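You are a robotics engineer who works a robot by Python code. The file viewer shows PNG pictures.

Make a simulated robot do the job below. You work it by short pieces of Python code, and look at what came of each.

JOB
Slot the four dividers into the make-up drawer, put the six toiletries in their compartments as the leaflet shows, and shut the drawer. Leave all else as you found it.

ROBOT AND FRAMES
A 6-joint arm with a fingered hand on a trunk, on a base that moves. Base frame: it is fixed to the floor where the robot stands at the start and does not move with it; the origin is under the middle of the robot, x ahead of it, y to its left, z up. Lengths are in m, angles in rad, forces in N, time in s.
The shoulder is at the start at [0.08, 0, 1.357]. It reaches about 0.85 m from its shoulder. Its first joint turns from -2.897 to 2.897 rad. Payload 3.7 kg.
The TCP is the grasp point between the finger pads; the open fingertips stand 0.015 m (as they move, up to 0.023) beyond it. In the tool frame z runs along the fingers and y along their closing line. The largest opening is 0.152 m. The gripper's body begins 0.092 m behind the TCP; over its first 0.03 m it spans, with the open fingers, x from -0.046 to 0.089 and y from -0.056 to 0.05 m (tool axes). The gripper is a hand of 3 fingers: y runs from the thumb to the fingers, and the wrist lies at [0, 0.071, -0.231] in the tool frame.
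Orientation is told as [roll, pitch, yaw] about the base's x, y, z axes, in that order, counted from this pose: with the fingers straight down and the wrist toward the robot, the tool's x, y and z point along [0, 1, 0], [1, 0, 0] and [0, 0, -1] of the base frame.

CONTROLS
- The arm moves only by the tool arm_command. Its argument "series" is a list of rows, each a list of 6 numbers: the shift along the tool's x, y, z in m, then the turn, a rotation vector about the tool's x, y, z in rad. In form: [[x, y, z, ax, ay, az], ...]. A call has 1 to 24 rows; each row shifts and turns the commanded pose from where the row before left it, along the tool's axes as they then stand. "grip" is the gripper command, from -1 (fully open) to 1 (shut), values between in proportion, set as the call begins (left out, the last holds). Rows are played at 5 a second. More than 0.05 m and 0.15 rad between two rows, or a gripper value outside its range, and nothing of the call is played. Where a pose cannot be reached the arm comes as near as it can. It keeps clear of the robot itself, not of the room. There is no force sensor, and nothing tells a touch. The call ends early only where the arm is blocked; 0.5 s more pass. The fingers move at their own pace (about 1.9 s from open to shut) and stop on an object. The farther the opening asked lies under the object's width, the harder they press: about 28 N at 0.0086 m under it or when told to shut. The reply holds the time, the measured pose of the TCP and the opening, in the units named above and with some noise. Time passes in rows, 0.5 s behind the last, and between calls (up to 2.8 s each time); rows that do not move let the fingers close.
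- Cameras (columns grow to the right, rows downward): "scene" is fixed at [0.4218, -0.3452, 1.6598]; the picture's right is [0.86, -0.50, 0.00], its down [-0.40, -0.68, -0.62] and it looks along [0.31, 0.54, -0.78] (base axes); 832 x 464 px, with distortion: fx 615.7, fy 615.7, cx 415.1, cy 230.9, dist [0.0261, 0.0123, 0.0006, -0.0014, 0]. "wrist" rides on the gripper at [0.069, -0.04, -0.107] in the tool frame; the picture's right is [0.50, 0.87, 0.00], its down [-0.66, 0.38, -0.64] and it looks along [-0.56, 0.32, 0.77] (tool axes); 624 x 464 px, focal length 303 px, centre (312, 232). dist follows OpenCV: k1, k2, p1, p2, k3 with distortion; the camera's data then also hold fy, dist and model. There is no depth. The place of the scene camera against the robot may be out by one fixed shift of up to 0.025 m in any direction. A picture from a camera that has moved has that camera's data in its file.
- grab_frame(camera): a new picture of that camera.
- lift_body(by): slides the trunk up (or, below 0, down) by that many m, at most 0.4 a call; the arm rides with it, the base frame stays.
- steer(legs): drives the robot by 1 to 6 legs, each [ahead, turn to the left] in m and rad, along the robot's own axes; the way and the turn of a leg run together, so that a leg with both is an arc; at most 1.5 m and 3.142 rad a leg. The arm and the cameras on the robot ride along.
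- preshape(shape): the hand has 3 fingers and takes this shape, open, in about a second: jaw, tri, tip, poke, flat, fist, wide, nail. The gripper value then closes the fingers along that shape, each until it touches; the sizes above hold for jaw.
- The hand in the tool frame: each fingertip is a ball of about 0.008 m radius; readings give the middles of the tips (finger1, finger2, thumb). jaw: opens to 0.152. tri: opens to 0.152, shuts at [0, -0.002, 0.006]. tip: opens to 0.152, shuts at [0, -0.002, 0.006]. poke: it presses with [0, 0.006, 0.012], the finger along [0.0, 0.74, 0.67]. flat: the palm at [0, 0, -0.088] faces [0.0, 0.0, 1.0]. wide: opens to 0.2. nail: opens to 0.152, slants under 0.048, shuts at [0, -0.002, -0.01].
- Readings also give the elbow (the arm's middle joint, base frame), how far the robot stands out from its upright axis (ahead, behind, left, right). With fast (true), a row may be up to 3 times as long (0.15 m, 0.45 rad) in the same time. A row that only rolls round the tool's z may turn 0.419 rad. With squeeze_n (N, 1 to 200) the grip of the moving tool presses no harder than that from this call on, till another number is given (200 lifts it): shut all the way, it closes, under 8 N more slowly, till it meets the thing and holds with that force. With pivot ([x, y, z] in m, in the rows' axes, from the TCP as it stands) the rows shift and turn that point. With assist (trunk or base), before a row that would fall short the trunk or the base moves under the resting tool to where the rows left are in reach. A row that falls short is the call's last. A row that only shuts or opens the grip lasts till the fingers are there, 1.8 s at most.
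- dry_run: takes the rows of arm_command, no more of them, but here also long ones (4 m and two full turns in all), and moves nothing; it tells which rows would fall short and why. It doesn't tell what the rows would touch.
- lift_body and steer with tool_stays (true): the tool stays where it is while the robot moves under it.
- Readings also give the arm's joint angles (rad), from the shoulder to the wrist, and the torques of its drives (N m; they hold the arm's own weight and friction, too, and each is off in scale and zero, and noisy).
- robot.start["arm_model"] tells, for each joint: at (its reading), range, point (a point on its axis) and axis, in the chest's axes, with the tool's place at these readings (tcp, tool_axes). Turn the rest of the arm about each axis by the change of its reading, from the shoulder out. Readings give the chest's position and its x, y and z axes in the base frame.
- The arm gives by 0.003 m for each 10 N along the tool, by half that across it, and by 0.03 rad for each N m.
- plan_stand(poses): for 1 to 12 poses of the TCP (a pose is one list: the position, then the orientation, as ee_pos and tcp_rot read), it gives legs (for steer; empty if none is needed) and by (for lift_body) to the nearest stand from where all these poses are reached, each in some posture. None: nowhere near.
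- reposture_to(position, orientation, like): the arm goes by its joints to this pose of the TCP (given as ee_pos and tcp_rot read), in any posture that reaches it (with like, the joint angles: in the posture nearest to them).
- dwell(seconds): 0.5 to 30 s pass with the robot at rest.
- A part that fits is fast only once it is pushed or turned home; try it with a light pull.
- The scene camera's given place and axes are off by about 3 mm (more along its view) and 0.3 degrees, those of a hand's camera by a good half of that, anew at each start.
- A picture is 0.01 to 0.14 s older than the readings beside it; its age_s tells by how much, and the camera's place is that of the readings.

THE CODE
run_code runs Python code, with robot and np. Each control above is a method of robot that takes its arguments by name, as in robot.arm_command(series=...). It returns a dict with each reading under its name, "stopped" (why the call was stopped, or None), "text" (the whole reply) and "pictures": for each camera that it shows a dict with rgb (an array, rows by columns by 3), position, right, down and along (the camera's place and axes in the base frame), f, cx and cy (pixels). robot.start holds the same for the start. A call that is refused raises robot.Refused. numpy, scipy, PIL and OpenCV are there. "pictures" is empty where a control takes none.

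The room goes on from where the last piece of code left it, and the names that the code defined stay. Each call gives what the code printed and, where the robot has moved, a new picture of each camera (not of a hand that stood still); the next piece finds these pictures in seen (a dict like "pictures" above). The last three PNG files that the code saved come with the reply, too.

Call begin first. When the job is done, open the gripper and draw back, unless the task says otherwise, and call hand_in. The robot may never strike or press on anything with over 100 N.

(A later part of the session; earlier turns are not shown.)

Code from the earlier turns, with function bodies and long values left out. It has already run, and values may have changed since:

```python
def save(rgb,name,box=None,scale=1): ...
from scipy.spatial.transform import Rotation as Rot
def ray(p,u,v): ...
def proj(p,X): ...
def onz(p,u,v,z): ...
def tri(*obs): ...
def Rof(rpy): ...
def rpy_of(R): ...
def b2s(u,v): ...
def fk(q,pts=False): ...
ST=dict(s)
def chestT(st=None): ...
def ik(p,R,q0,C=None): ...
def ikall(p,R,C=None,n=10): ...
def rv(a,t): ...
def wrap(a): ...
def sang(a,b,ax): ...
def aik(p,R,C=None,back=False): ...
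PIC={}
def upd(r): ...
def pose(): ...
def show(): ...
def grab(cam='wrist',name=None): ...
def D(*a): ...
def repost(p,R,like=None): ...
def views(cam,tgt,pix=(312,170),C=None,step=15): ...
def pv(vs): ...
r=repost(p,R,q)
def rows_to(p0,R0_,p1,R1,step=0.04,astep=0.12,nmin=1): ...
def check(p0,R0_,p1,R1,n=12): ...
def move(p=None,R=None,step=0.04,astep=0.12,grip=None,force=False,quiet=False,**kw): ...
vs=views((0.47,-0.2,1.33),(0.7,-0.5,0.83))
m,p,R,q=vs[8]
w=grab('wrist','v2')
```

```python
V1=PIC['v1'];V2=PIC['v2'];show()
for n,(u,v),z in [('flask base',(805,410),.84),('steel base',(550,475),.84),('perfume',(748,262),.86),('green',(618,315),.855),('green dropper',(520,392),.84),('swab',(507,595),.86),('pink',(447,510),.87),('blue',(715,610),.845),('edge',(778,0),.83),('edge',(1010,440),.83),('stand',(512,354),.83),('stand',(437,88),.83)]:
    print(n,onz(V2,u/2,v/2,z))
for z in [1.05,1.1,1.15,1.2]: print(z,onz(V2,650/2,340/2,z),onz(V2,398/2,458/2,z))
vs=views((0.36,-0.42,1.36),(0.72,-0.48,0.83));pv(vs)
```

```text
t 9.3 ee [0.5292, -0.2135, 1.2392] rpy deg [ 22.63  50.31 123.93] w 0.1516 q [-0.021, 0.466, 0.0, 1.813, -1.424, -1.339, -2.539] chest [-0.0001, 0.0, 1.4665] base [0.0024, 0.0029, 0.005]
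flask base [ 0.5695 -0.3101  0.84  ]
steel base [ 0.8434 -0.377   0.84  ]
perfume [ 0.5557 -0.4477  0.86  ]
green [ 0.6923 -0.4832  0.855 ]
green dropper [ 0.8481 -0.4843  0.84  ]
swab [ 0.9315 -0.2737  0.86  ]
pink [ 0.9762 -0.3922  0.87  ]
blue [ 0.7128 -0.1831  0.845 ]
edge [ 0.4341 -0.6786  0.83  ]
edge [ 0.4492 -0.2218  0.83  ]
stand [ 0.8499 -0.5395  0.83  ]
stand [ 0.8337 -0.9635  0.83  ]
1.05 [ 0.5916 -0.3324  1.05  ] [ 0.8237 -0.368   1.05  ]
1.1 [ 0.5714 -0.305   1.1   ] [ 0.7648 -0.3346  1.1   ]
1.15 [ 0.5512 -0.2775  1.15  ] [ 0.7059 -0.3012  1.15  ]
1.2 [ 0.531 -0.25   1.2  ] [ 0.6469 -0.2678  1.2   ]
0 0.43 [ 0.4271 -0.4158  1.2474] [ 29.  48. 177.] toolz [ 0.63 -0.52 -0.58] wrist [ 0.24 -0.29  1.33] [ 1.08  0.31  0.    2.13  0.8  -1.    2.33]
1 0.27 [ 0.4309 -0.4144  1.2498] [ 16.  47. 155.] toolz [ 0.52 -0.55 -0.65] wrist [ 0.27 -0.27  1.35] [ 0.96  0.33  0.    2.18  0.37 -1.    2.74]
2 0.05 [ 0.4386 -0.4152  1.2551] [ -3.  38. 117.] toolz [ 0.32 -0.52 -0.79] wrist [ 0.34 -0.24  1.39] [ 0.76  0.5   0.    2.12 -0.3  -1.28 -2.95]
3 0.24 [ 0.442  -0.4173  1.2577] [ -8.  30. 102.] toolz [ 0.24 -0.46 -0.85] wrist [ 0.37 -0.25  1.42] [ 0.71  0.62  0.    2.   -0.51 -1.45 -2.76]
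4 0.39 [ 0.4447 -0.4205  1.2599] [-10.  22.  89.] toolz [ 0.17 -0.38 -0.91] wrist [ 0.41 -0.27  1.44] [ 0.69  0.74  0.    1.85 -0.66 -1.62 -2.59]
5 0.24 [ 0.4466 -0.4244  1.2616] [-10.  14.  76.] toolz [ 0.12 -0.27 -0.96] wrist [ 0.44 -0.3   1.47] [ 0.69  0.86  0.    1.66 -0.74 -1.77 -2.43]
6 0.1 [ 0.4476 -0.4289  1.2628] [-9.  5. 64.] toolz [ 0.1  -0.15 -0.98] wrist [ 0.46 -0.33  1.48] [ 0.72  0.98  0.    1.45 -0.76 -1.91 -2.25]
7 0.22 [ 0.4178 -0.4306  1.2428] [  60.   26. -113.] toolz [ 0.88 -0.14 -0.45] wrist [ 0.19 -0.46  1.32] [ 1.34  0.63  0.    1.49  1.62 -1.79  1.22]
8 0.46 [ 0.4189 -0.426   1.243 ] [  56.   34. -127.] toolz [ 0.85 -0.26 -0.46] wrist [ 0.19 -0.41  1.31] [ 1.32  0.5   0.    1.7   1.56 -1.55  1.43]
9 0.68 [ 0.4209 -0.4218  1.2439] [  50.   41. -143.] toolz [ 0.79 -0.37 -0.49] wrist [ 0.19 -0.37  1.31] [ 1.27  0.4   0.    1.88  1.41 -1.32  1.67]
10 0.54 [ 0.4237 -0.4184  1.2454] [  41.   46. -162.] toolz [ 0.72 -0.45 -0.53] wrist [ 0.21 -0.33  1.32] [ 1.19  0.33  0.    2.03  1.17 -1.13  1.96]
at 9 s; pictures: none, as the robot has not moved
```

```python
vs=views((0.40,-0.48,1.36),(0.74,-0.46,0.83));pv(vs)
c=[v for v in vs if v[3][6]<-2]
m,p,R,q=max(c,key=lambda v:v[0]);print(check(*pose(),p,R))
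move(p,R)
upd(robot.dwell(seconds=0.5))
w=grab('wrist','v3');save(w['rgb'],'a.png',None,2);show()
```

```text
0 0.48 [ 0.4559 -0.4689  1.2419] [  49.   39. -130.] toolz [ 0.84 -0.17 -0.51] wrist [ 0.23 -0.47  1.32] [ 1.27  0.69  0.    1.35  1.56 -1.53  1.41]
1 0.7 [ 0.4579 -0.4648  1.2433] [  41.   44. -148.] toolz [ 0.79 -0.28 -0.55] wrist [ 0.23 -0.43  1.32] [ 1.23  0.59  0.    1.58  1.41 -1.3   1.7 ]
2 0.81 [ 0.4606 -0.4615  1.2452] [  30.   46. -168.] toolz [ 0.71 -0.36 -0.6 ] wrist [ 0.25 -0.39  1.33] [ 1.16  0.52  0.    1.75  1.16 -1.13  2.02]
3 0.6 [ 0.464  -0.4591  1.2475] [ 18.  46. 171.] toolz [ 0.62 -0.42 -0.66] wrist [ 0.27 -0.35  1.35] [ 1.07  0.51  0.    1.87  0.8  -1.03  2.4 ]
4 0.22 [ 0.4679 -0.4579  1.25  ] [  8.  43. 151.] toolz [ 0.52 -0.45 -0.73] wrist [ 0.3  -0.33  1.37] [ 0.98  0.53  0.    1.92  0.42 -1.05  2.78]
5 0.07 [ 0.4757 -0.4592  1.255 ] [ -5.  30. 117.] toolz [ 0.31 -0.41 -0.86] wrist [ 0.38 -0.31  1.42] [ 0.81  0.7   0.    1.81 -0.2  -1.29 -2.93]
6 0.28 [ 0.4792 -0.4616  1.2571] [ -8.  23. 104.] toolz [ 0.22 -0.34 -0.91] wrist [ 0.41 -0.32  1.44] [ 0.77  0.81  0.    1.66 -0.4  -1.43 -2.72]
7 0.45 [ 0.482  -0.4649  1.2588] [-9. 15. 91.] toolz [ 0.15 -0.25 -0.96] wrist [ 0.45 -0.34  1.46] [ 0.75  0.94  0.    1.46 -0.54 -1.55 -2.53]
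8 0.35 [ 0.4841 -0.469   1.26  ] [-7.  7. 78.] toolz [ 0.1  -0.14 -0.99] wrist [ 0.48 -0.37  1.48] [ 0.75  1.08  0.    1.19 -0.61 -1.66 -2.33]
9 0.3 [ 0.4852 -0.4736  1.2605] [-4. -1. 66.] toolz [ 0.08 -0.02 -1.  ] wrist [ 0.5  -0.41  1.49] [ 0.77  1.26  0.    0.82 -0.62 -1.71 -2.1 ]
10 0.24 [ 0.455  -0.4734  1.2411] [  55.   32. -114.] toolz [ 0.87 -0.05 -0.49] wrist [ 0.23 -0.52  1.32] [ 1.29  0.84  0.    1.05  1.6  -1.77  1.13]
(np.float64(0.3796428490377677), np.float64(0.10321447760235847))
err mm [-1.9 -7.1 -3.2] deg [ 0.46  0.03 -0.07]
t 11.2 ee [0.4801, -0.472, 1.2556] rpy deg [-8.54 14.21 90.64] w 0.1516 q [0.757, 0.944, 0.0, 1.438, -0.529, -1.545, -2.527] chest [-0.0007, -0.0023, 1.467] base [0.0024, 0.0029, 0.005]
t 11.7 ee [0.4806, -0.4704, 1.2581] rpy deg [-8.54 14.55 90.7 ] w 0.1516 q [0.756, 0.942, 0.0, 1.44, -0.532, -1.541, -2.527] chest [0.0001, -0.0001, 1.4662] base [0.0024, 0.0029, 0.005]
at 12 s; pictures: scene, wrist, a.png
```

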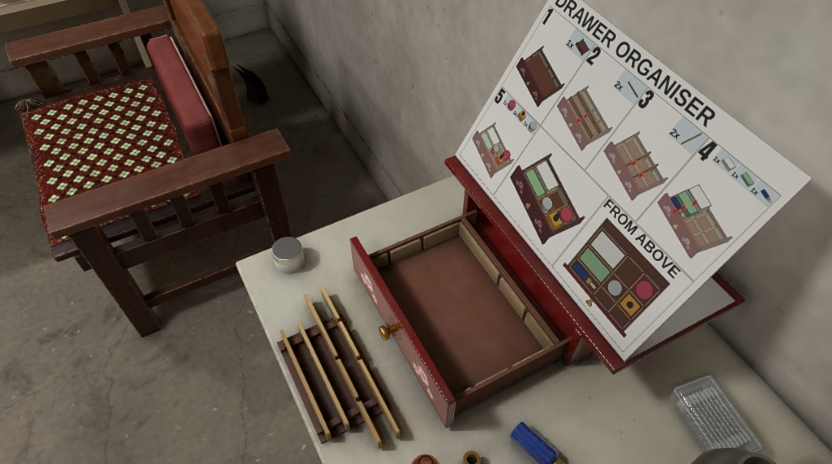

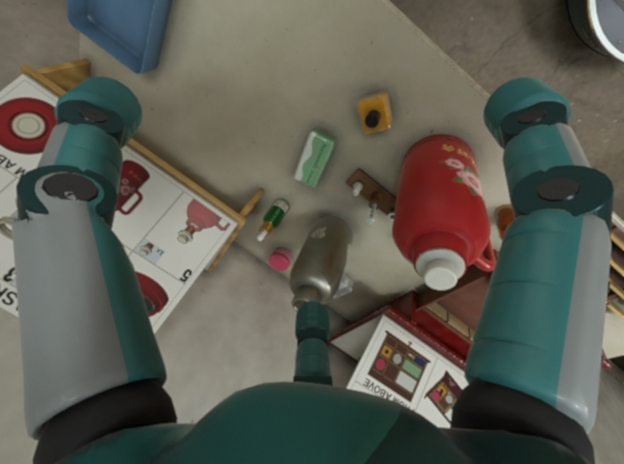

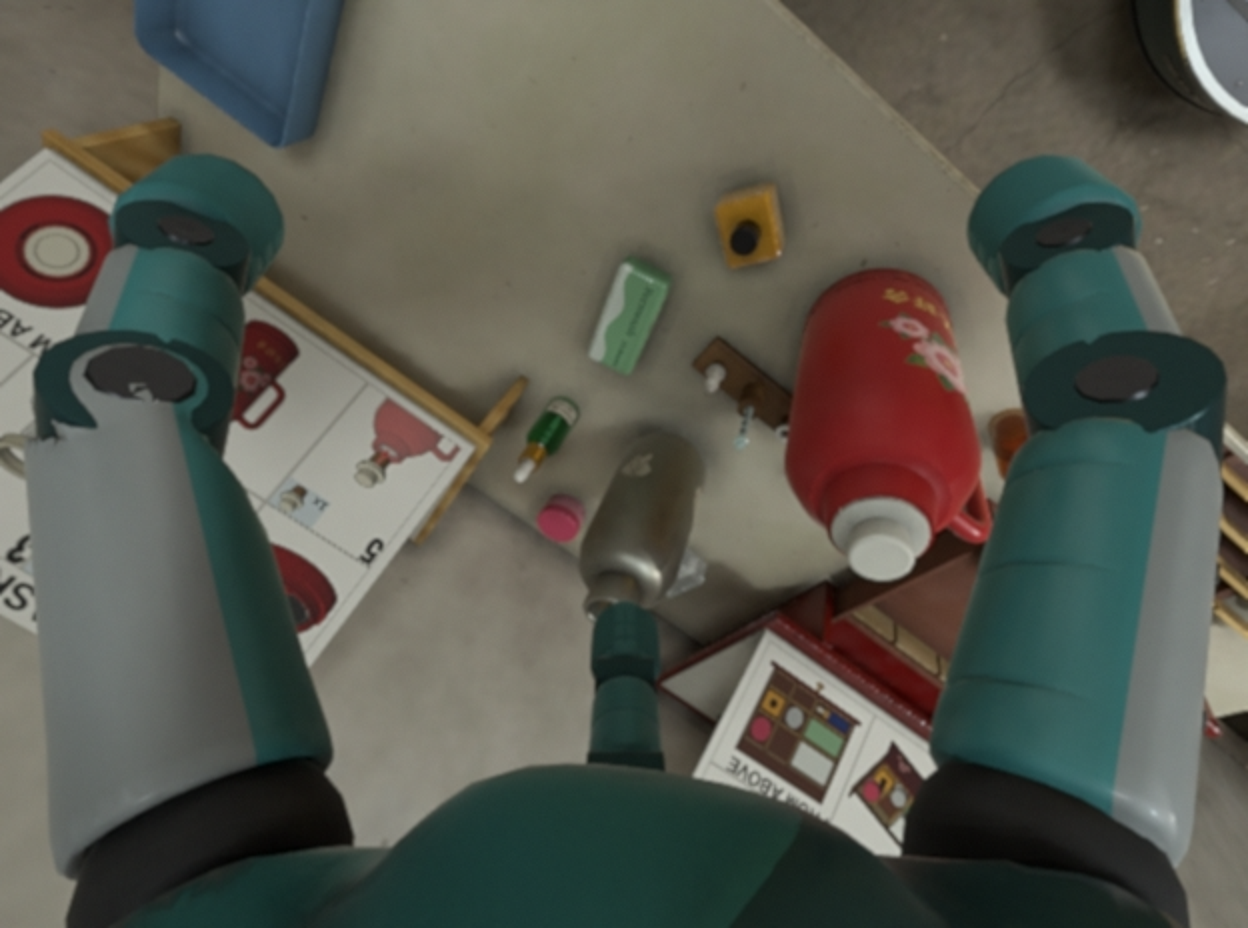

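```python
Z6=[0,0,0,0,0,0]
def move(p=None,R=None,step=0.04,astep=0.12,grip=None,force=False,quiet=False,settle=3,**kw):
    p0,R0_=pose();p=p0 if p is None else np.array(p,float);R=R0_ if R is None else R
    m,j=check(p0,R0_,p,R)
    if (m<0.0 or j>1.5) and not force: raise Exception('path margin %.2f jump %.2f'%(m,j))
    rows=rows_to(p0,R0_,p,R,step,astep)+[Z6]*settle
    if grip is not None: kw['grip']=grip
    for i in range(0,len(rows),24):
        r=upd(robot.arm_command(series=rows[i:i+24],**kw))
        if r.get('stopped'): break
    if not quiet:
        p1,R1=pose();print('err mm',np.round((p1-p)*1000,1),'deg',np.round(np.degrees(Rot.from_matrix(R1@R.T).as_rotvec()),2));show()
    return r
r=robot.grab_frame(camera='wrist');print(r.keys(),r['text'])
L=[]
for i in range(6):
    upd(robot.dwell(seconds=0.5));L.append(ST['ee_pos']+ST['tcp_rot'])
print(np.array(L))
vs=views((0.55,0.04,1.18),(0.71,0.04,0.85),pix=(312,190));pv(vs)
```

```text
dict_keys(['stopped', 'text', 'taken', 'pictures']) taken
[[ 0.481  -0.4693  1.2584 -0.147   0.256   1.583 ]
 [ 0.4809 -0.4694  1.2583 -0.147   0.256   1.583 ]
 [ 0.4809 -0.4696  1.2583 -0.147   0.256   1.583 ]
 [ 0.4808 -0.4697  1.2583 -0.147   0.256   1.583 ]
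 [ 0.4808 -0.4697  1.2583 -0.147   0.256   1.583 ]
 [ 0.4809 -0.4696  1.2583 -0.147   0.256   1.583 ]]
0 0.33 [0.6013 0.0326 1.0595] [ 53.   5. -65.] toolz [ 0.7   0.38 -0.6 ] wrist [ 0.47 -0.12  1.19] [ 0.3   0.33  0.    1.51  1.17 -1.67  0.78]
1 0.59 [0.5998 0.0345 1.0588] [ 55.  12. -79.] toolz [ 0.78  0.27 -0.56] wrist [ 0.43 -0.1   1.17] [ 0.26  0.21  0.    1.63  1.2  -1.42  0.91]
2 0.84 [0.5988 0.0368 1.0583] [ 55.  18. -92.] toolz [ 0.83  0.15 -0.54] wrist [ 0.41 -0.06  1.16] [ 0.19  0.1   0.    1.72  1.19 -1.12  1.04]
3 0.79 [0.5983 0.0393 1.0581] [  54.   25. -106.] toolz [ 0.85  0.01 -0.53] wrist [ 0.39 -0.02  1.15] [ 0.08  0.02  0.    1.78  1.12 -0.78  1.22]
4 0.77 [0.5984 0.0418 1.0581] [  51.   31. -121.] toolz [ 0.83 -0.13 -0.54] wrist [0.37 0.02 1.15] [-0.07 -0.01  0.    1.79  0.83 -0.44  1.59]
5 0.27 [0.5992 0.0442 1.0585] [  47.   36. -137.] toolz [ 0.79 -0.26 -0.56] wrist [0.38 0.06 1.15] [-0.22  0.01  0.    1.77 -0.22 -0.27  2.73]
6 0.47 [0.6004 0.0464 1.0591] [  40.   39. -155.] toolz [ 0.71 -0.37 -0.59] wrist [0.39 0.11 1.15] [-0.34  0.08  0.    1.71  2.12  0.49  0.46]
7 0.62 [0.6021 0.0481 1.0599] [  32.   41. -174.] toolz [ 0.62 -0.46 -0.64] wrist [0.41 0.15 1.16] [-0.43  0.18  0.    1.62 -1.23 -0.78 -2.38]
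8 0.79 [0.6042 0.0492 1.0609] [ 23.  41. 167.] toolz [ 0.5  -0.51 -0.7 ] wrist [0.44 0.18 1.18] [-0.47  0.31  0.    1.49 -1.3  -1.05 -2.21]
9 0.73 [0.6064 0.0497 1.062 ] [ 15.  38. 149.] toolz [ 0.38 -0.53 -0.76] wrist [0.47 0.2  1.19] [-0.48  0.44  0.    1.34 -1.31 -1.28 -2.06]
10 0.53 [0.6087 0.0496 1.0631] [  9.  34. 132.] toolz [ 0.25 -0.52 -0.82] wrist [0.51 0.21 1.21] [-0.46  0.58  0.    1.17 -1.28 -1.48 -1.91]
11 0.36 [0.6109 0.0488 1.0642] [  5.  29. 116.] toolz [ 0.14 -0.47 -0.87] wrist [0.55 0.21 1.23] [-0.42  0.73  0.    0.96 -1.21 -1.65 -1.75]
12 0.23 [0.6128 0.0474 1.0651] [  2.  23. 101.] toolz [ 0.04 -0.38 -0.92] wrist [0.59 0.2  1.25] [-0.37  0.88  0.    0.72 -1.09 -1.77 -1.55]
13 0.12 [0.6032 0.0312 1.0605] [ 50.  -0. -52.] toolz [ 0.6   0.47 -0.65] wrist [ 0.51 -0.13  1.21] [ 0.3   0.47  0.    1.36  1.1  -1.89  0.62]
at 15 s; pictures: scene, wrist
```

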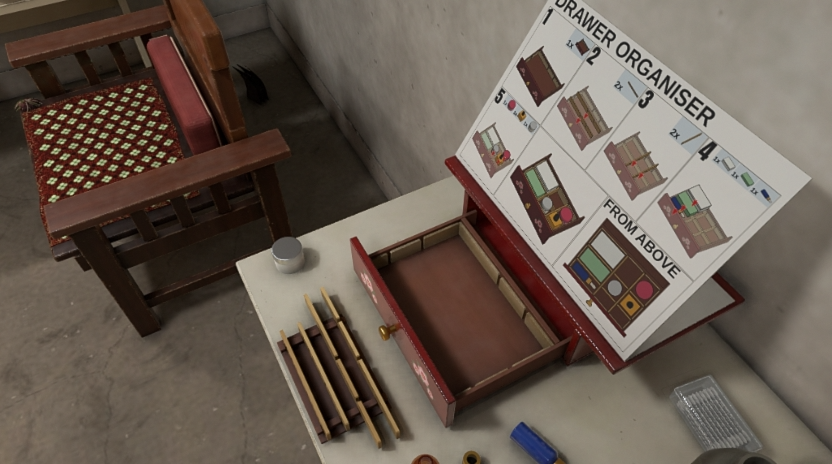

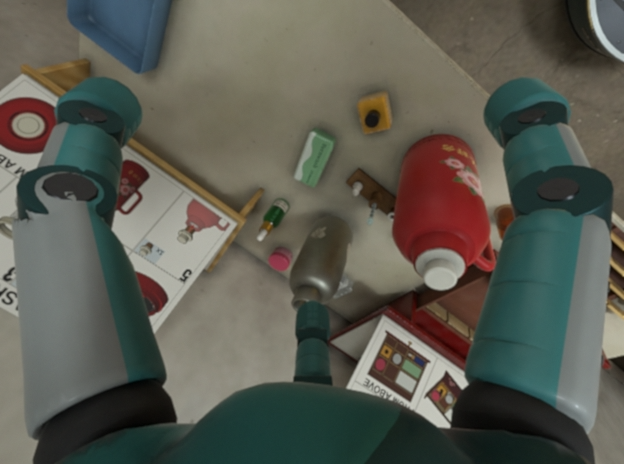

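```python
def shot(name=None,cam='wrist',n=3):
    ps=[robot.grab_frame(camera=cam)['pictures'][cam] for i in range(n)]
    p=dict(ps[-1]);p['rgb']=np.mean([x['rgb'].astype(float) for x in ps],0).round().astype(np.uint8);p['ee']=pose();p['tips']=np.array(ST['fingertips'])
    if name: PIC[name]=p
    return p
shot('v3');shot('s0','scene',6)
m,p,R,q=vs[8]
move((0.5,0.05,1.25),R)
move(p,R)
w=shot('d1');save(w['rgb'],'a.png',None,2)
vs2=views((0.47,0.04,1.10),(0.53,0.04,0.85),pix=(312,190));pv(vs2)
```

```text
err mm [0.7 1.3 2.6] deg [-0.1  -0.37  0.09]
t 18.3 ee [0.5007, 0.0513, 1.2526] rpy deg [ 22.92  41.14 167.42] w 0.1516 q [-0.627, 0.351, 0.0, 2.265, -1.154, -1.463, -2.962] chest [-0.0004, -0.0001, 1.4667] base [0.0024, 0.0029, 0.005]
err mm [-0.9 -0.1 -0.2] deg [-0.05  0.26  0.02]
t 20.1 ee [0.6033, 0.0491, 1.0607] rpy deg [ 23.03  40.51 167.42] w 0.1516 q [-0.464, 0.302, 0.0, 1.497, -1.29, -1.04, -2.215] chest [-0.0003, -0.001, 1.4651] base [0.0024, 0.0029, 0.005]
0 0.11 [0.4955 0.0317 0.9716] [ 41.   9. -59.] toolz [ 0.5   0.44 -0.75] wrist [ 0.42 -0.13  1.13] [ 0.36  0.18  0.    1.51  1.08 -1.9   0.71]
1 0.33 [0.4936 0.0333 0.9712] [ 42.  12. -73.] toolz [ 0.59  0.34 -0.73] wrist [ 0.38 -0.11  1.12] [ 0.36  0.05  0.    1.64  1.14 -1.67  0.85]
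2 0.61 [0.4922 0.0354 0.9708] [ 43.  15. -87.] toolz [ 0.67  0.22 -0.71] wrist [ 0.34 -0.08  1.12] [ 0.31 -0.07  0.    1.75  1.15 -1.39  0.98]
3 0.74 [0.4913 0.0378 0.9706] [  42.   19. -102.] toolz [ 0.71  0.09 -0.7 ] wrist [ 0.31 -0.05  1.11] [ 0.2  -0.17  0.    1.83  1.13 -1.06  1.13]
4 0.7 [0.4911 0.0403 0.9706] [  41.   22. -117.] toolz [ 0.71 -0.05 -0.7 ] wrist [ 0.3  -0.01  1.11] [ 0.03 -0.24  0.    1.87  0.99 -0.67  1.39]
5 0.7 [0.4915 0.0428 0.9707] [  39.   25. -132.] toolz [ 0.68 -0.18 -0.71] wrist [0.29 0.04 1.1 ] [-0.18 -0.25  0.    1.87  0.36 -0.35  2.14]
6 0.45 [0.4925 0.0451 0.9709] [  36.   27. -148.] toolz [ 0.62 -0.31 -0.72] wrist [0.3  0.08 1.11] [-0.37 -0.2   0.    1.83  2.41  0.44  0.19]
7 0.49 [0.494  0.0471 0.9713] [  32.   28. -165.] toolz [ 0.53 -0.41 -0.74] wrist [0.31 0.12 1.11] [-0.5  -0.1   0.    1.75 -1.07 -0.75 -2.51]
8 0.69 [0.4961 0.0486 0.9718] [ 28.  29. 179.] toolz [ 0.42 -0.48 -0.77] wrist [0.34 0.16 1.12] [-0.56  0.02  0.    1.65 -1.17 -1.03 -2.32]
9 0.73 [0.4984 0.0495 0.9723] [ 24.  28. 162.] toolz [ 0.29 -0.52 -0.8 ] wrist [0.37 0.19 1.12] [-0.58  0.15  0.    1.52 -1.21 -1.27 -2.17]
10 0.53 [0.5008 0.0497 0.9729] [ 21.  27. 146.] toolz [ 0.15 -0.53 -0.83] wrist [0.41 0.21 1.13] [-0.56  0.29  0.    1.36 -1.2  -1.48 -2.04]
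11 0.35 [0.5033 0.0493 0.9735] [ 18.  24. 130.] toolz [ 0.02 -0.5  -0.87] wrist [0.46 0.21 1.14] [-0.52  0.42  0.    1.19 -1.16 -1.65 -1.89]
12 0.21 [0.5055 0.0483 0.974 ] [ 16.  22. 115.] toolz [-0.1  -0.44 -0.89] wrist [0.5  0.21 1.15] [-0.46  0.55  0.    1.   -1.09 -1.8  -1.73]
13 0.1 [0.5074 0.0467 0.9745] [ 15.  18. 100.] toolz [-0.2  -0.34 -0.92] wrist [0.54 0.19 1.16] [-0.39  0.69  0.    0.79 -0.97 -1.9  -1.54]
14 0.06 [0.5089 0.0446 0.9748] [15. 15. 85.] toolz [-0.27 -0.22 -0.94] wrist [0.58 0.16 1.17] [-0.32  0.83  0.    0.54 -0.81 -1.95 -1.31]
at 20 s; pictures: scene, wrist, a.png
```

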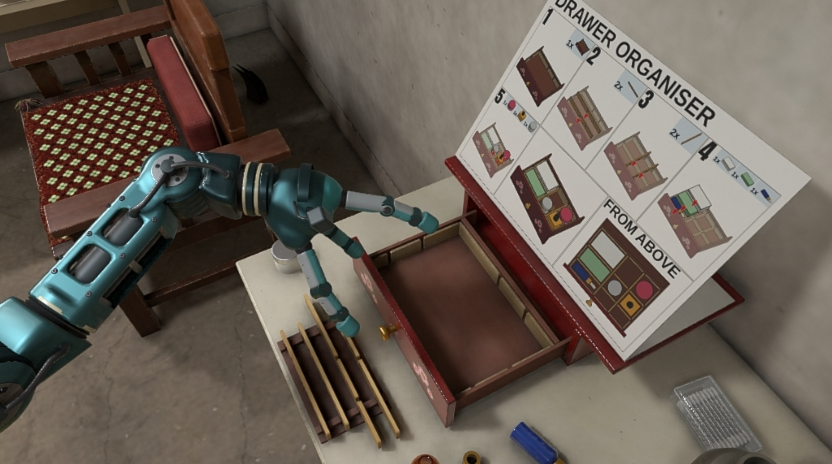

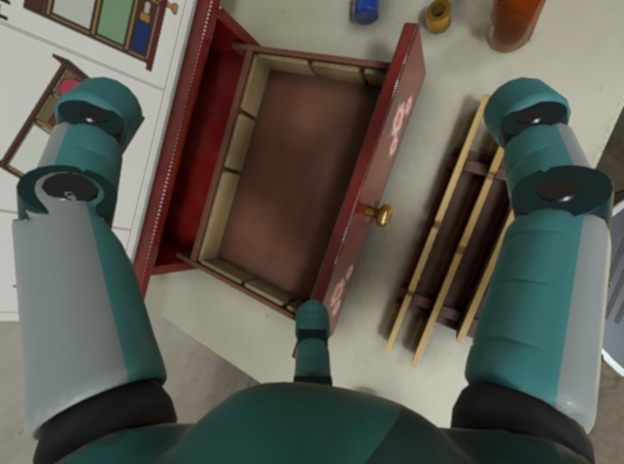

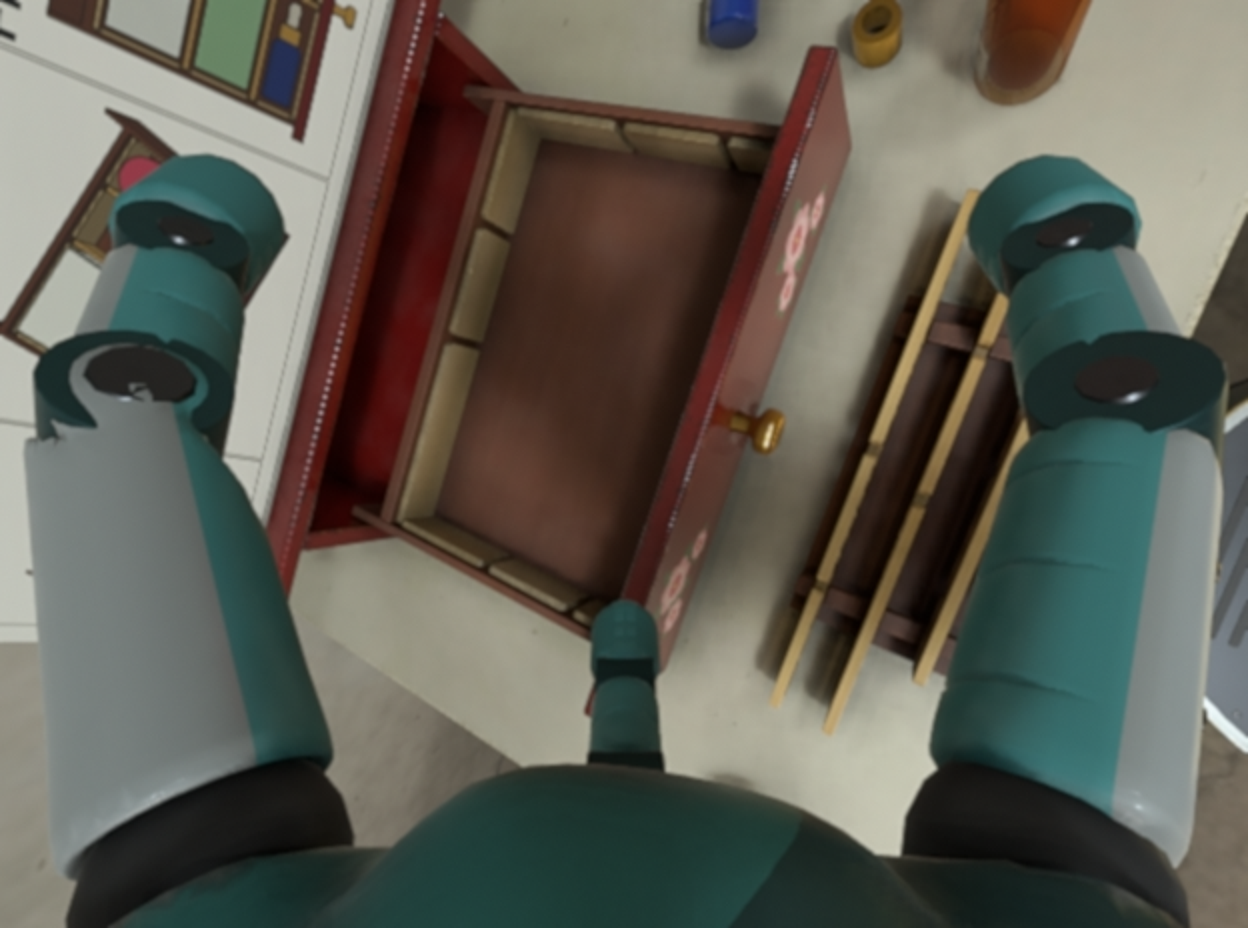

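```python
def bestview(cam,tgt,pix=(312,170),qref=None,w=0.3,**k):
    vs=views(cam,tgt,pix,step=5,**k);qref=np.array(ST['joint angles']) if qref is None else qref
    return max(vs,key=lambda v:min(v[0],0.3)-w*0.1*np.abs(v[3]-qref).sum())
vs2=views((0.37,0.04,1.03),(0.50,0.04,0.85),pix=(312,150));pv(vs2)
```

```text
0 0.8 [0.4377 0.0645 0.9204] [ 15.  47. 168.] toolz [ 0.64 -0.4  -0.65] wrist [0.24 0.17 1.02] [-0.8  -0.13  0.    1.43 -1.65 -1.21 -1.47]
1 0.63 [0.4431 0.066  0.9243] [  3.  44. 148.] toolz [ 0.56 -0.42 -0.72] wrist [0.27 0.19 1.04] [-0.78 -0.04  0.    1.43 -1.5  -1.38 -1.44]
2 0.49 [0.4486 0.0658 0.9283] [ -5.  38. 130.] toolz [ 0.47 -0.41 -0.78] wrist [0.31 0.2  1.06] [-0.74  0.04  0.    1.43 -1.37 -1.52 -1.4 ]
3 0.36 [0.4539 0.0639 0.9321] [-11.  31. 114.] toolz [ 0.38 -0.38 -0.84] wrist [0.34 0.21 1.09] [-0.67  0.11  0.    1.44 -1.25 -1.65 -1.35]
4 0.24 [0.4587 0.0603 0.9355] [-14.  23. 101.] toolz [ 0.31 -0.32 -0.9 ] wrist [0.38 0.2  1.11] [-0.59  0.17  0.    1.45 -1.12 -1.77 -1.28]
5 0.13 [0.4624 0.0553 0.9383] [-15.  14.  88.] toolz [ 0.25 -0.24 -0.94] wrist [0.41 0.18 1.14] [-0.5   0.22  0.    1.47 -0.98 -1.88 -1.2 ]
6 0.09 [0.4418 0.0142 0.9234] [ 44. -16. -39.] toolz [ 0.59  0.41 -0.69] wrist [ 0.36 -0.12  1.1 ] [ 0.42  0.02  0.    1.6   0.74 -1.92  0.03]
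7 0.21 [0.4365 0.0161 0.9195] [ 50. -10. -53.] toolz [ 0.68  0.38 -0.63] wrist [ 0.32 -0.13  1.08] [ 0.48 -0.06  0.    1.59  0.9  -1.79  0.12]
8 0.36 [0.4318 0.0197 0.9161] [ 55.  -3. -65.] toolz [ 0.75  0.32 -0.57] wrist [ 0.29 -0.12  1.05] [ 0.51 -0.15  0.    1.58  1.06 -1.64  0.19]
9 0.55 [0.428  0.0247 0.9134] [ 58.   6. -77.] toolz [ 0.81  0.24 -0.53] wrist [ 0.26 -0.1   1.03] [ 0.51 -0.23  0.    1.56  1.24 -1.46  0.25]
10 0.78 [0.4254 0.0307 0.9115] [ 59.  14. -89.] toolz [ 0.85  0.14 -0.5 ] wrist [ 0.23 -0.07  1.01] [ 0.43 -0.31  0.    1.54  1.44 -1.22  0.27]
11 0.78 [0.4241 0.0374 0.9106] [  58.   23. -102.] toolz [ 0.87  0.03 -0.49] wrist [ 0.21 -0.03  1.  ] [ 0.25 -0.37  0.    1.52  1.75 -0.91  0.23]
12 0.49 [0.4243 0.0442 0.9107] [  55.   31. -115.] toolz [ 0.87 -0.08 -0.49] wrist [0.2  0.01 0.99] [-0.07 -0.39  0.    1.5   2.37 -0.56 -0.1 ]
13 0.45 [0.4259 0.0507 0.9119] [  49.   39. -131.] toolz [ 0.84 -0.18 -0.51] wrist [0.2  0.05 0.99] [-0.42 -0.37  0.    1.48  0.38  0.51  2.18]
14 0.75 [0.4288 0.0565 0.914 ] [  40.   44. -149.] toolz [ 0.79 -0.27 -0.55] wrist [0.2  0.09 0.99] [-0.66 -0.3   0.    1.46 -2.11 -0.76 -1.37]
15 0.93 [0.4328 0.0612 0.9169] [  28.   48. -170.] toolz [ 0.72 -0.35 -0.6 ] wrist [0.22 0.13 1.  ] [-0.77 -0.22  0.    1.44 -1.83 -1.01 -1.46]
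at 20 s; pictures: none, as the robot has not moved
```

```python
def tipsw(p,R,t=None):
    t=np.array(ST['fingertips']) if t is None else np.array(t);return p+t@R.T
vs2=views((0.37,0.04,1.05),(0.50,0.04,0.85),pix=(312,150))
for m,p,R,q in vs2: print(round(m,2),np.round(np.degrees(rpy_of(R))),tipsw(p,R).round(3).tolist())
```

```text
0.91 [  26.   45. -173.] [[0.388, -0.012, 0.924], [0.417, 0.123, 0.879], [0.491, 0.067, 0.99]]
0.78 [ 14.  44. 166.] [[0.378, 0.004, 0.917], [0.437, 0.134, 0.891], [0.495, 0.048, 0.993]]
0.6 [  4.  41. 147.] [[0.372, 0.022, 0.913], [0.458, 0.139, 0.905], [0.495, 0.029, 0.993]]
0.44 [ -4.  36. 129.] [[0.371, 0.041, 0.912], [0.48, 0.137, 0.919], [0.49, 0.01, 0.99]]
0.3 [ -9.  29. 114.] [[0.373, 0.06, 0.914], [0.5, 0.128, 0.933], [0.482, -0.006, 0.984]]
0.17 [-11.  21. 100.] [[0.379, 0.078, 0.918], [0.518, 0.114, 0.944], [0.47, -0.02, 0.977]]
0.06 [-12.  13.  87.] [[0.39, 0.094, 0.925], [0.532, 0.094, 0.953], [0.456, -0.029, 0.967]]
0.16 [ 49.  -7. -54.] [[0.493, 0.02, 0.992], [0.424, -0.048, 0.883], [0.385, 0.086, 0.921]]
0.33 [ 53.  -0. -67.] [[0.487, 0.002, 0.988], [0.407, -0.034, 0.872], [0.396, 0.1, 0.929]]
0.53 [ 55.   7. -79.] [[0.477, -0.014, 0.981], [0.392, -0.014, 0.863], [0.411, 0.109, 0.938]]
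0.8 [ 56.  16. -92.] [[0.464, -0.025, 0.973], [0.383, 0.009, 0.857], [0.426, 0.113, 0.948]]
0.73 [  55.   24. -105.] [[0.448, -0.032, 0.963], [0.379, 0.035, 0.854], [0.443, 0.113, 0.959]]
0.56 [  51.   31. -119.] [[0.432, -0.035, 0.952], [0.381, 0.061, 0.855], [0.458, 0.108, 0.969]]
0.55 [  45.   38. -135.] [[0.416, -0.032, 0.942], [0.388, 0.085, 0.86], [0.472, 0.098, 0.978]]
0.81 [  37.   43. -153.] [[0.401, -0.024, 0.932], [0.4, 0.106, 0.868], [0.483, 0.084, 0.985]]
at 20 s; pictures: none, as the robot has not moved
```

```python
m,p,R,q=vs2[1]
move(p+[0,0,0.08],R,quiet=True);move(p,R)
w=shot('r1');save(w['rgb'],'a.png',(130,40,500,340),4)
```

```text
err mm [ 0.9 -1.8  2.5] deg [-0.19 -0.43 -0.22]
t 22.9 ee [0.4339, 0.063, 0.9402] rpy deg [ 14.44  44.92 166.1 ] w 0.1516 q [-0.792, -0.148, 0.0, 1.562, -1.55, -1.22, -1.607] chest [-0.001, 0.0002, 1.4669] base [0.0024, 0.0029, 0.005]
at 23 s; pictures: scene, wrist, a.png
```

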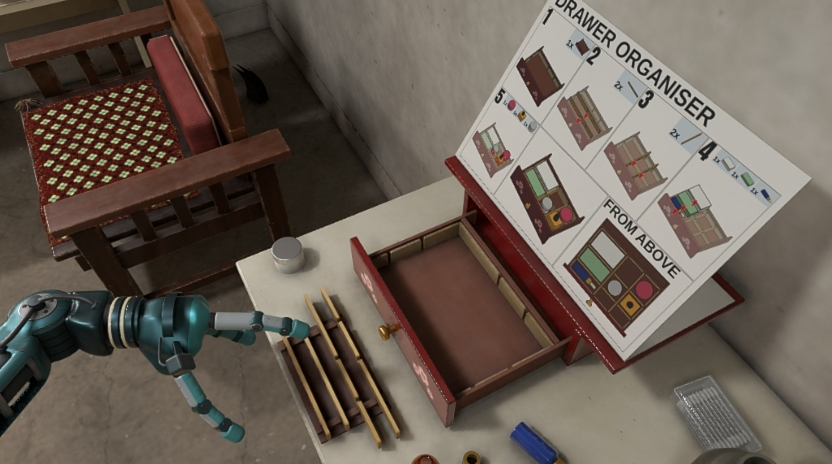

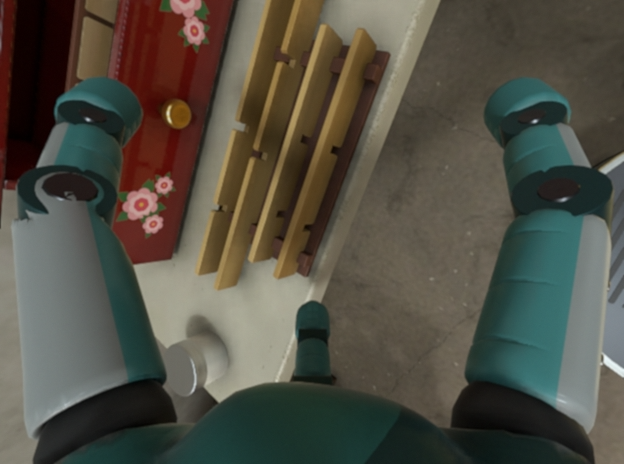

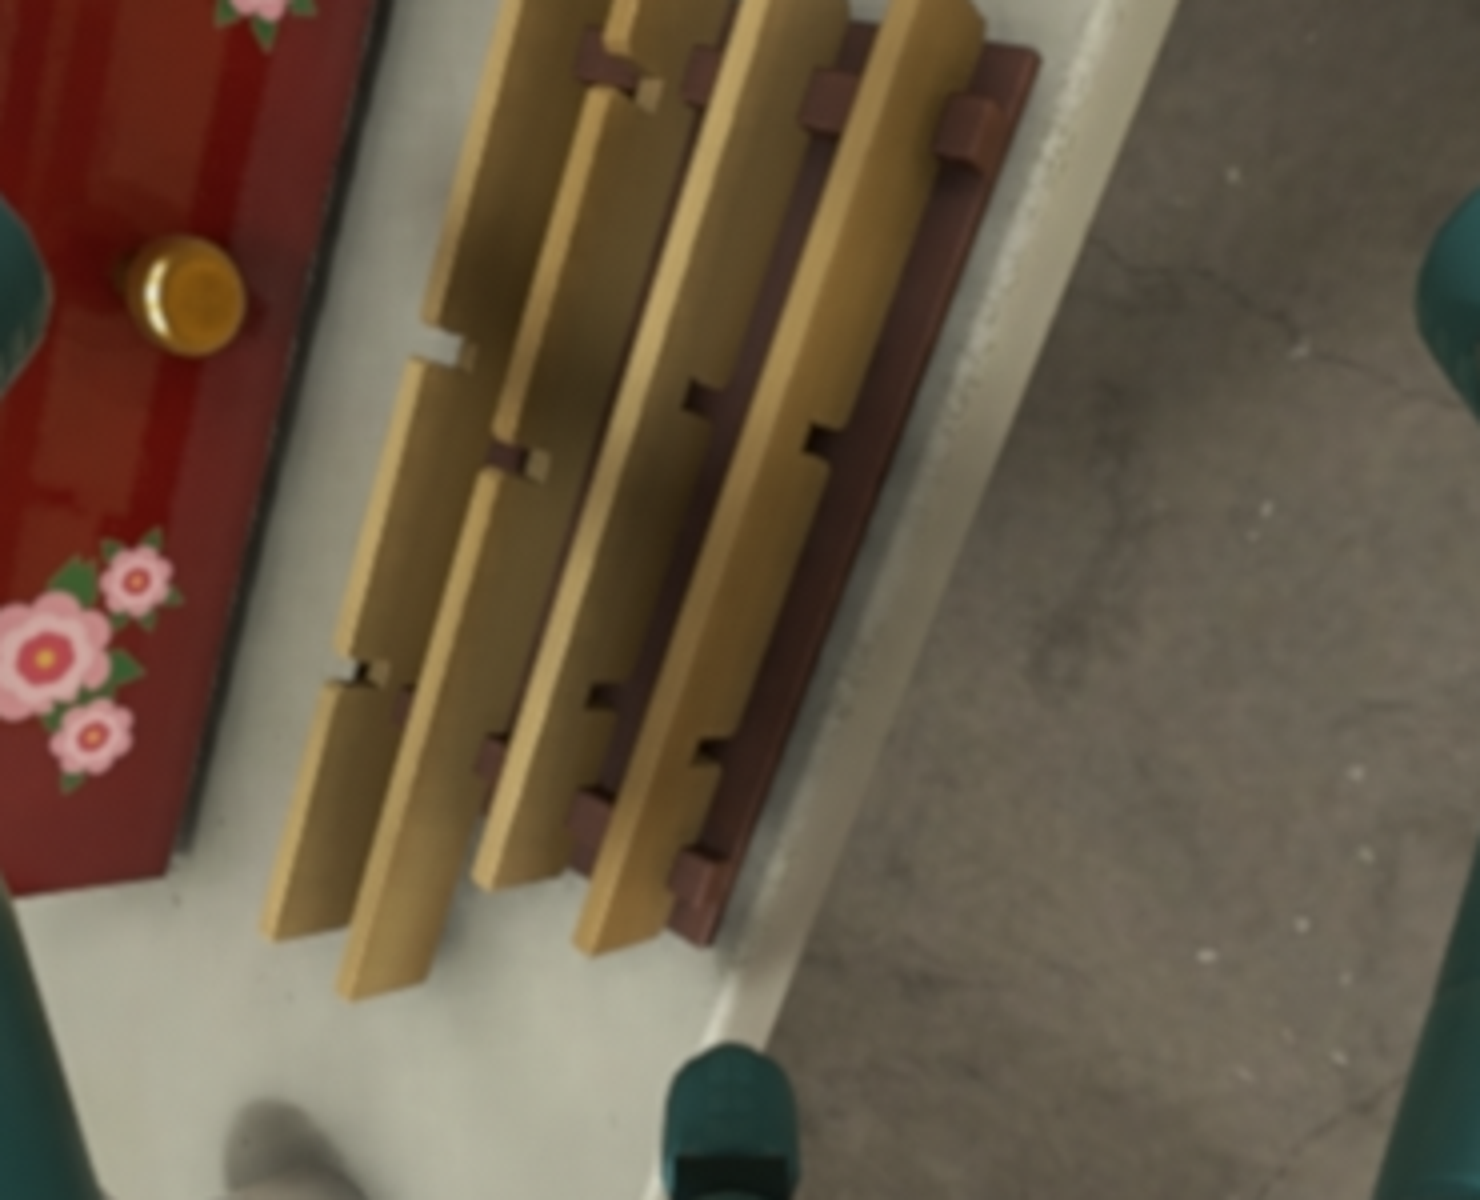

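```python
def lowtip(p,R): return tipsw(p,R)[:,2].min()
move(pose()[0]+[0,0,0.1],quiet=True)
plan=[('r2',(0.47,0.04,1.12),(0.52,0.04,0.85),(312,170)),
      ('d2',(0.58,-0.06,1.16),(0.72,0.07,0.86),(312,190)),
      ('d3',(0.56,0.16,1.17),(0.72,0.03,0.86),(312,190)),
      ('l1',(0.54,0.10,1.22),(0.88,0.04,1.0),(312,170)),
      ('l2',(0.55,-0.05,1.25),(0.86,0.04,0.97),(312,170))]
ims=[]
for n,c,t,px in plan:
    m,p,R,q=bestview(c,t,px);print(n,m,p,lowtip(p,R),check(*pose(),p,R))
    move(p,R,settle=4);ims.append(shot(n)['rgb'])
save(np.vstack([np.hstack(ims[:2]),np.hstack(ims[2:4])]),'a.png')
```

```text
r2 0.6190072245255953 [0.4883 0.0572 0.9913] 0.943267369642895 (np.float64(0.6004770745751742), np.float64(0.03929610145659401))
err mm [-4.9  1.3 -1.2] deg [0.06 0.29 0.02]
t 26.0 ee [0.4834, 0.0585, 0.9901] rpy deg [ 23.03  23.72 168.34] w 0.1516 q [-0.574, 0.087, 0.0, 1.714, -1.054, -1.253, -2.379] chest [0.0007, -0.0002, 1.4665] base [0.0024, 0.0029, 0.005]
d2 0.669963532610776 [ 0.6291 -0.0032  1.0525] 1.0235927296575014 (np.float64(0.6148012061587353), np.float64(0.042854849315807186))
err mm [ 1.7  1.7 -0.8] deg [-0.05 -0.06 -0.07]
t 28.0 ee [0.6308, -0.0015, 1.0517] rpy deg [ -3.78  28.02 148.74] w 0.1516 q [-0.183, 0.344, 0.0, 1.611, -0.756, -1.011, -2.323] chest [0.0006, -0.0006, 1.4665] base [0.0024, 0.0029, 0.005]
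d3 0.6130610940623518 [0.6104 0.12   1.0557] 0.9773642341186232 (np.float64(0.6130610940623509), np.float64(0.08049827124109665))
err mm [ 1.3  0.5 -0.9] deg [-0.08 -0.09  0.12]
t 30.6 ee [0.6117, 0.1205, 1.0548] rpy deg [  61.36   31.   -149.03] w 0.1516 q [-0.621, 0.319, 0.0, 1.236, -1.607, -0.819, -2.388] chest [-0.0007, 0.0007, 1.4655] base [0.0024, 0.0029, 0.005]
l1 0.7311830873292053 [0.6437 0.0952 1.1399] 1.0765294917129704 (np.float64(0.6193223718049405), np.float64(0.07470189097308655))
err mm [-0.8  0.4  1.7] deg [0.06 0.16 0.18]
t 32.7 ee [0.6429, 0.0956, 1.1416] rpy deg [  57.01   67.09 -152.35] w 0.1516 q [-0.522, 0.311, 0.0, 1.292, -2.124, -0.899, -1.599] chest [-0.0006, 0.0005, 1.4655] base [0.0024, 0.0029, 0.005]
l2 0.7208691934698508 [ 0.6404 -0.005   1.1663] 1.1178946542479526 (np.float64(0.7208691934698512), np.float64(0.10022957285593681))
err mm [ 1.4 -0.3  0.4] deg [ 0.21  0.02 -0.5 ]
t 34.8 ee [0.6418, -0.0053, 1.1667] rpy deg [-16.21  49.33 137.62] w 0.1516 q [-0.248, 0.286, 0.0, 1.836, -1.084, -0.908, -2.107] chest [-0.0006, 0.0005, 1.4655] base [0.0024, 0.0029, 0.005]
at 35 s; pictures: scene, wrist, a.png
```

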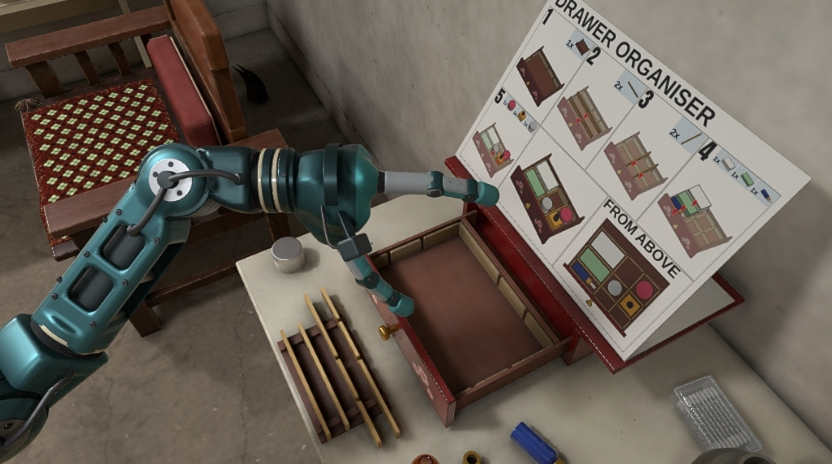

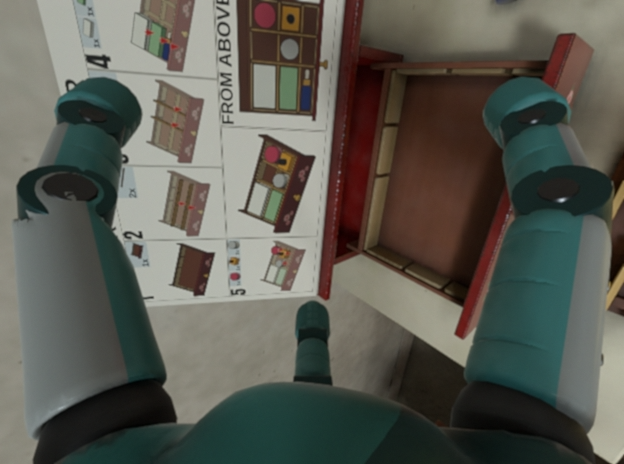

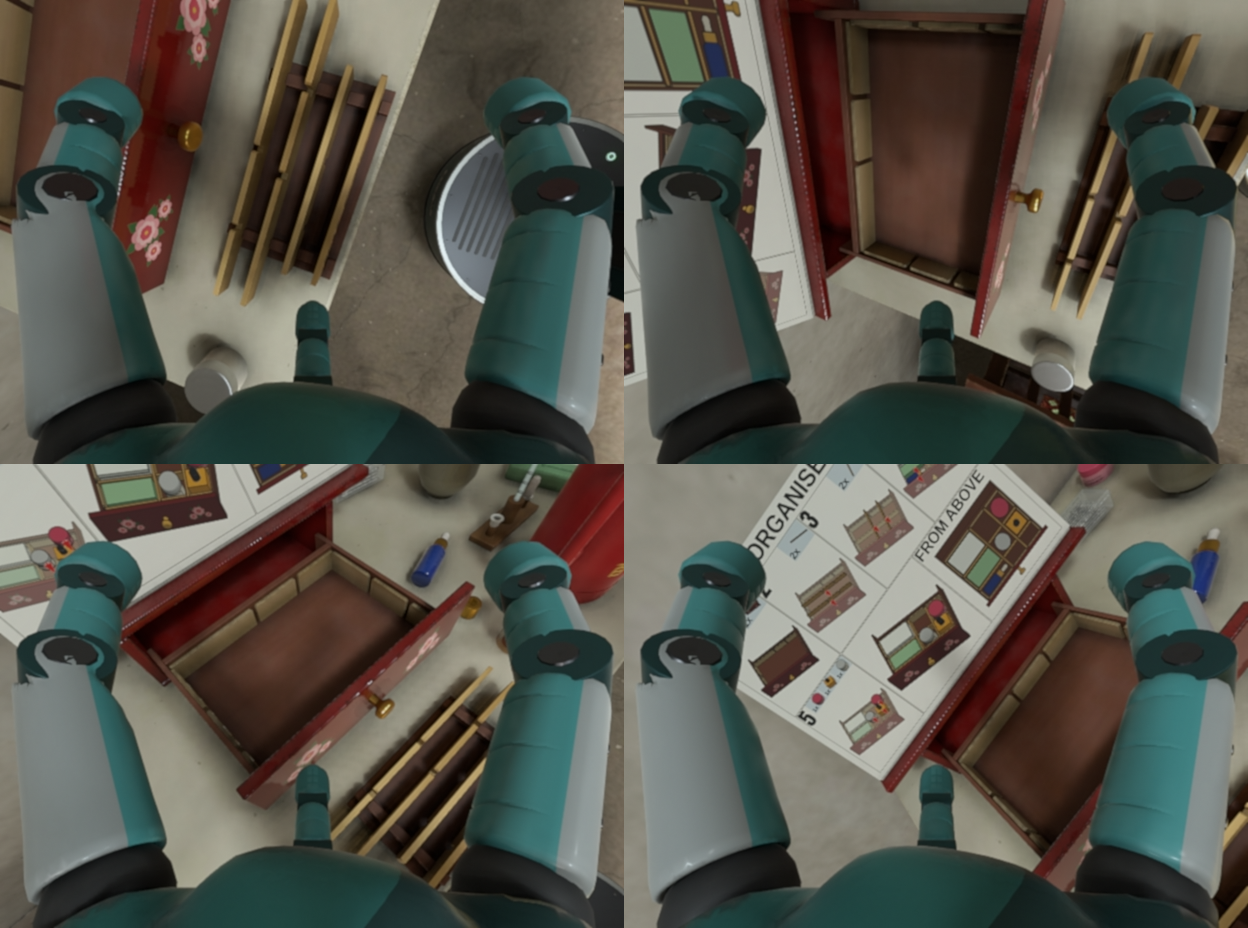

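```python
CMD=[None,None]
def sync(): CMD[:]=pose()
def repost(p,R,like=None):
    o=aik(p,R)
    if like is None and o and o[0][0]>0: like=o[0][1]
    kw={} if like is None else {'like':[float(x) for x in like]}
    r=upd(robot.reposture_to(position=[float(x) for x in p],orientation=[float(x) for x in rpy_of(R)],**kw))
    CMD[:]=np.array(p,float),R.copy();upd(robot.dwell(seconds=0.6));perr();return r
def perr():
    p1,R1=pose();print('err mm',np.round((p1-CMD[0])*1000,1),'deg',np.round(np.degrees(Rot.from_matrix(R1@CMD[1].T).as_rotvec()),2),end=' ');show()
def move(p=None,R=None,step=0.04,astep=0.12,grip=None,force=False,quiet=False,settle=3,**kw):
    p0,R0_=CMD;p=p0 if p is None else np.array(p,float);R=R0_ if R is None else R
    m,j=check(p0,R0_,p,R)
    if (m<0.0 or j>1.5) and not force: raise Exception('path margin %.2f jump %.2f'%(m,j))
    rows=rows_to(p0,R0_,p,R,step,astep)+[Z6]*settle
    if grip is not None: kw['grip']=grip
    for i in range(0,len(rows),24):
        r=upd(robot.arm_command(series=rows[i:i+24],**kw))
        if r.get('stopped'):
            print(r['text']);sync();raise Exception('stopped')
    CMD[:]=p.copy(),R.copy()
    if not quiet: perr()
    return r
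def rel(dx=0,dy=0,dz=0,**k): return move(CMD[0]+[dx,dy,dz],**k)
sync()
move((0.52,0.12,1.17))
qref=np.array([0,0.3,0,1.6,1.1,-1.2,1.1])
m,p,R,q=bestview((0.48,0.1,1.25),(0.75,0.05,0.9),qref=qref,w=1);print(m,p,q)
repost(p,R,q)
ims=[shot('e0')['rgb']]
plan=[('e1',(0.55,0.04,1.18),(0.72,0.04,0.86),(312,190)),
      ('e2',(0.56,0.13,1.22),(0.86,0.03,0.98),(312,170)),
      ('e3',(0.45,0.06,1.13),(0.56,0.04,0.85),(312,170))]
for n,c,t,px in plan:
    m,p,R,q=bestview(c,t,px,w=1);print(n,m,p,lowtip(p,R),check(*pose(),p,R))
    move(p,R,settle=4);ims.append(shot(n)['rgb'])
save(np.vstack([np.hstack(ims[:2]),np.hstack(ims[2:4])]),'a.png')
```

```text
err mm [ 1.3  0.6 -2. ] deg [0. 0. 0.] t 36.6 ee [0.5213, 0.1206, 1.168] rpy deg [-16.21  49.33 137.62] w 0.1516 q [-0.737, 0.161, 0.0, 2.03, -1.395, -1.312, -2.028] chest [-0.0005, 0.0003, 1.4655] base [0.0024, 0.0029, 0.005]
0.4084601684115863 [0.5458 0.0765 1.139 ] [ 0.0824 -0.0091  0.      2.1572  0.9599 -1.2606  1.1553]
err mm [-0.5 -0.3  0.3] deg [-0.   -0.08 -0.06] t 41.4 ee [0.5453, 0.0762, 1.1393] rpy deg [ 62.97   5.04 -84.68] w 0.1516 q [0.08, -0.014, 0.0, 2.157, 0.96, -1.255, 1.154] chest [-0.0007, 0.0005, 1.4655] base [0.0024, 0.0029, 0.005]
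e1 0.815847144561237 [0.6028 0.0394 1.0599] 0.9844782365920208 (np.float64(0.406915820210227), np.float64(0.0495971533294437))
err mm [-1.7  1.4  0.8] deg [-0.15  0.17 -0.03] t 43.2 ee [0.6011, 0.0408, 1.0607] rpy deg [  56.44   25.15 -105.54] w 0.1516 q [0.073, 0.021, 0.0, 1.754, 1.166, -0.742, 1.147] chest [-0.0006, 0.0005, 1.4655] base [0.0024, 0.0029, 0.005]
e2 0.821672988112657 [0.6464 0.09   1.1298] 1.056247483854718 (np.float64(0.7986582303664274), np.float64(0.03195455858838603))
err mm [-0.   0.2  0.1] deg [-0.04 -0.04  0.1 ] t 45.1 ee [0.6464, 0.0902, 1.1299] rpy deg [ 77.46   2.35 -92.88] w 0.1516 q [-0.086, 0.133, 0.0, 1.738, 0.962, -0.723, 0.831] chest [-0.0006, 0.0006, 1.4655] base [0.0024, 0.0029, 0.005]
e3 0.5770032294601339 [0.4806 0.0499 1.0029] 0.9353621580650766 (np.float64(0.5770032294601339), np.float64(0.06420087063610103))
err mm [-0.9 -3.2 -1.8] deg [ 0.18 -0.09 -0.18] t 47.2 ee [0.4797, 0.0467, 1.0011] rpy deg [  47.44   18.22 -108.63] w 0.1516 q [0.044, -0.286, 0.0, 1.983, 0.991, -0.777, 1.272] chest [-0.0009, 0.0004, 1.4655] base [0.0024, 0.0029, 0.005]
at 47 s; pictures: scene, wrist, a.png
```

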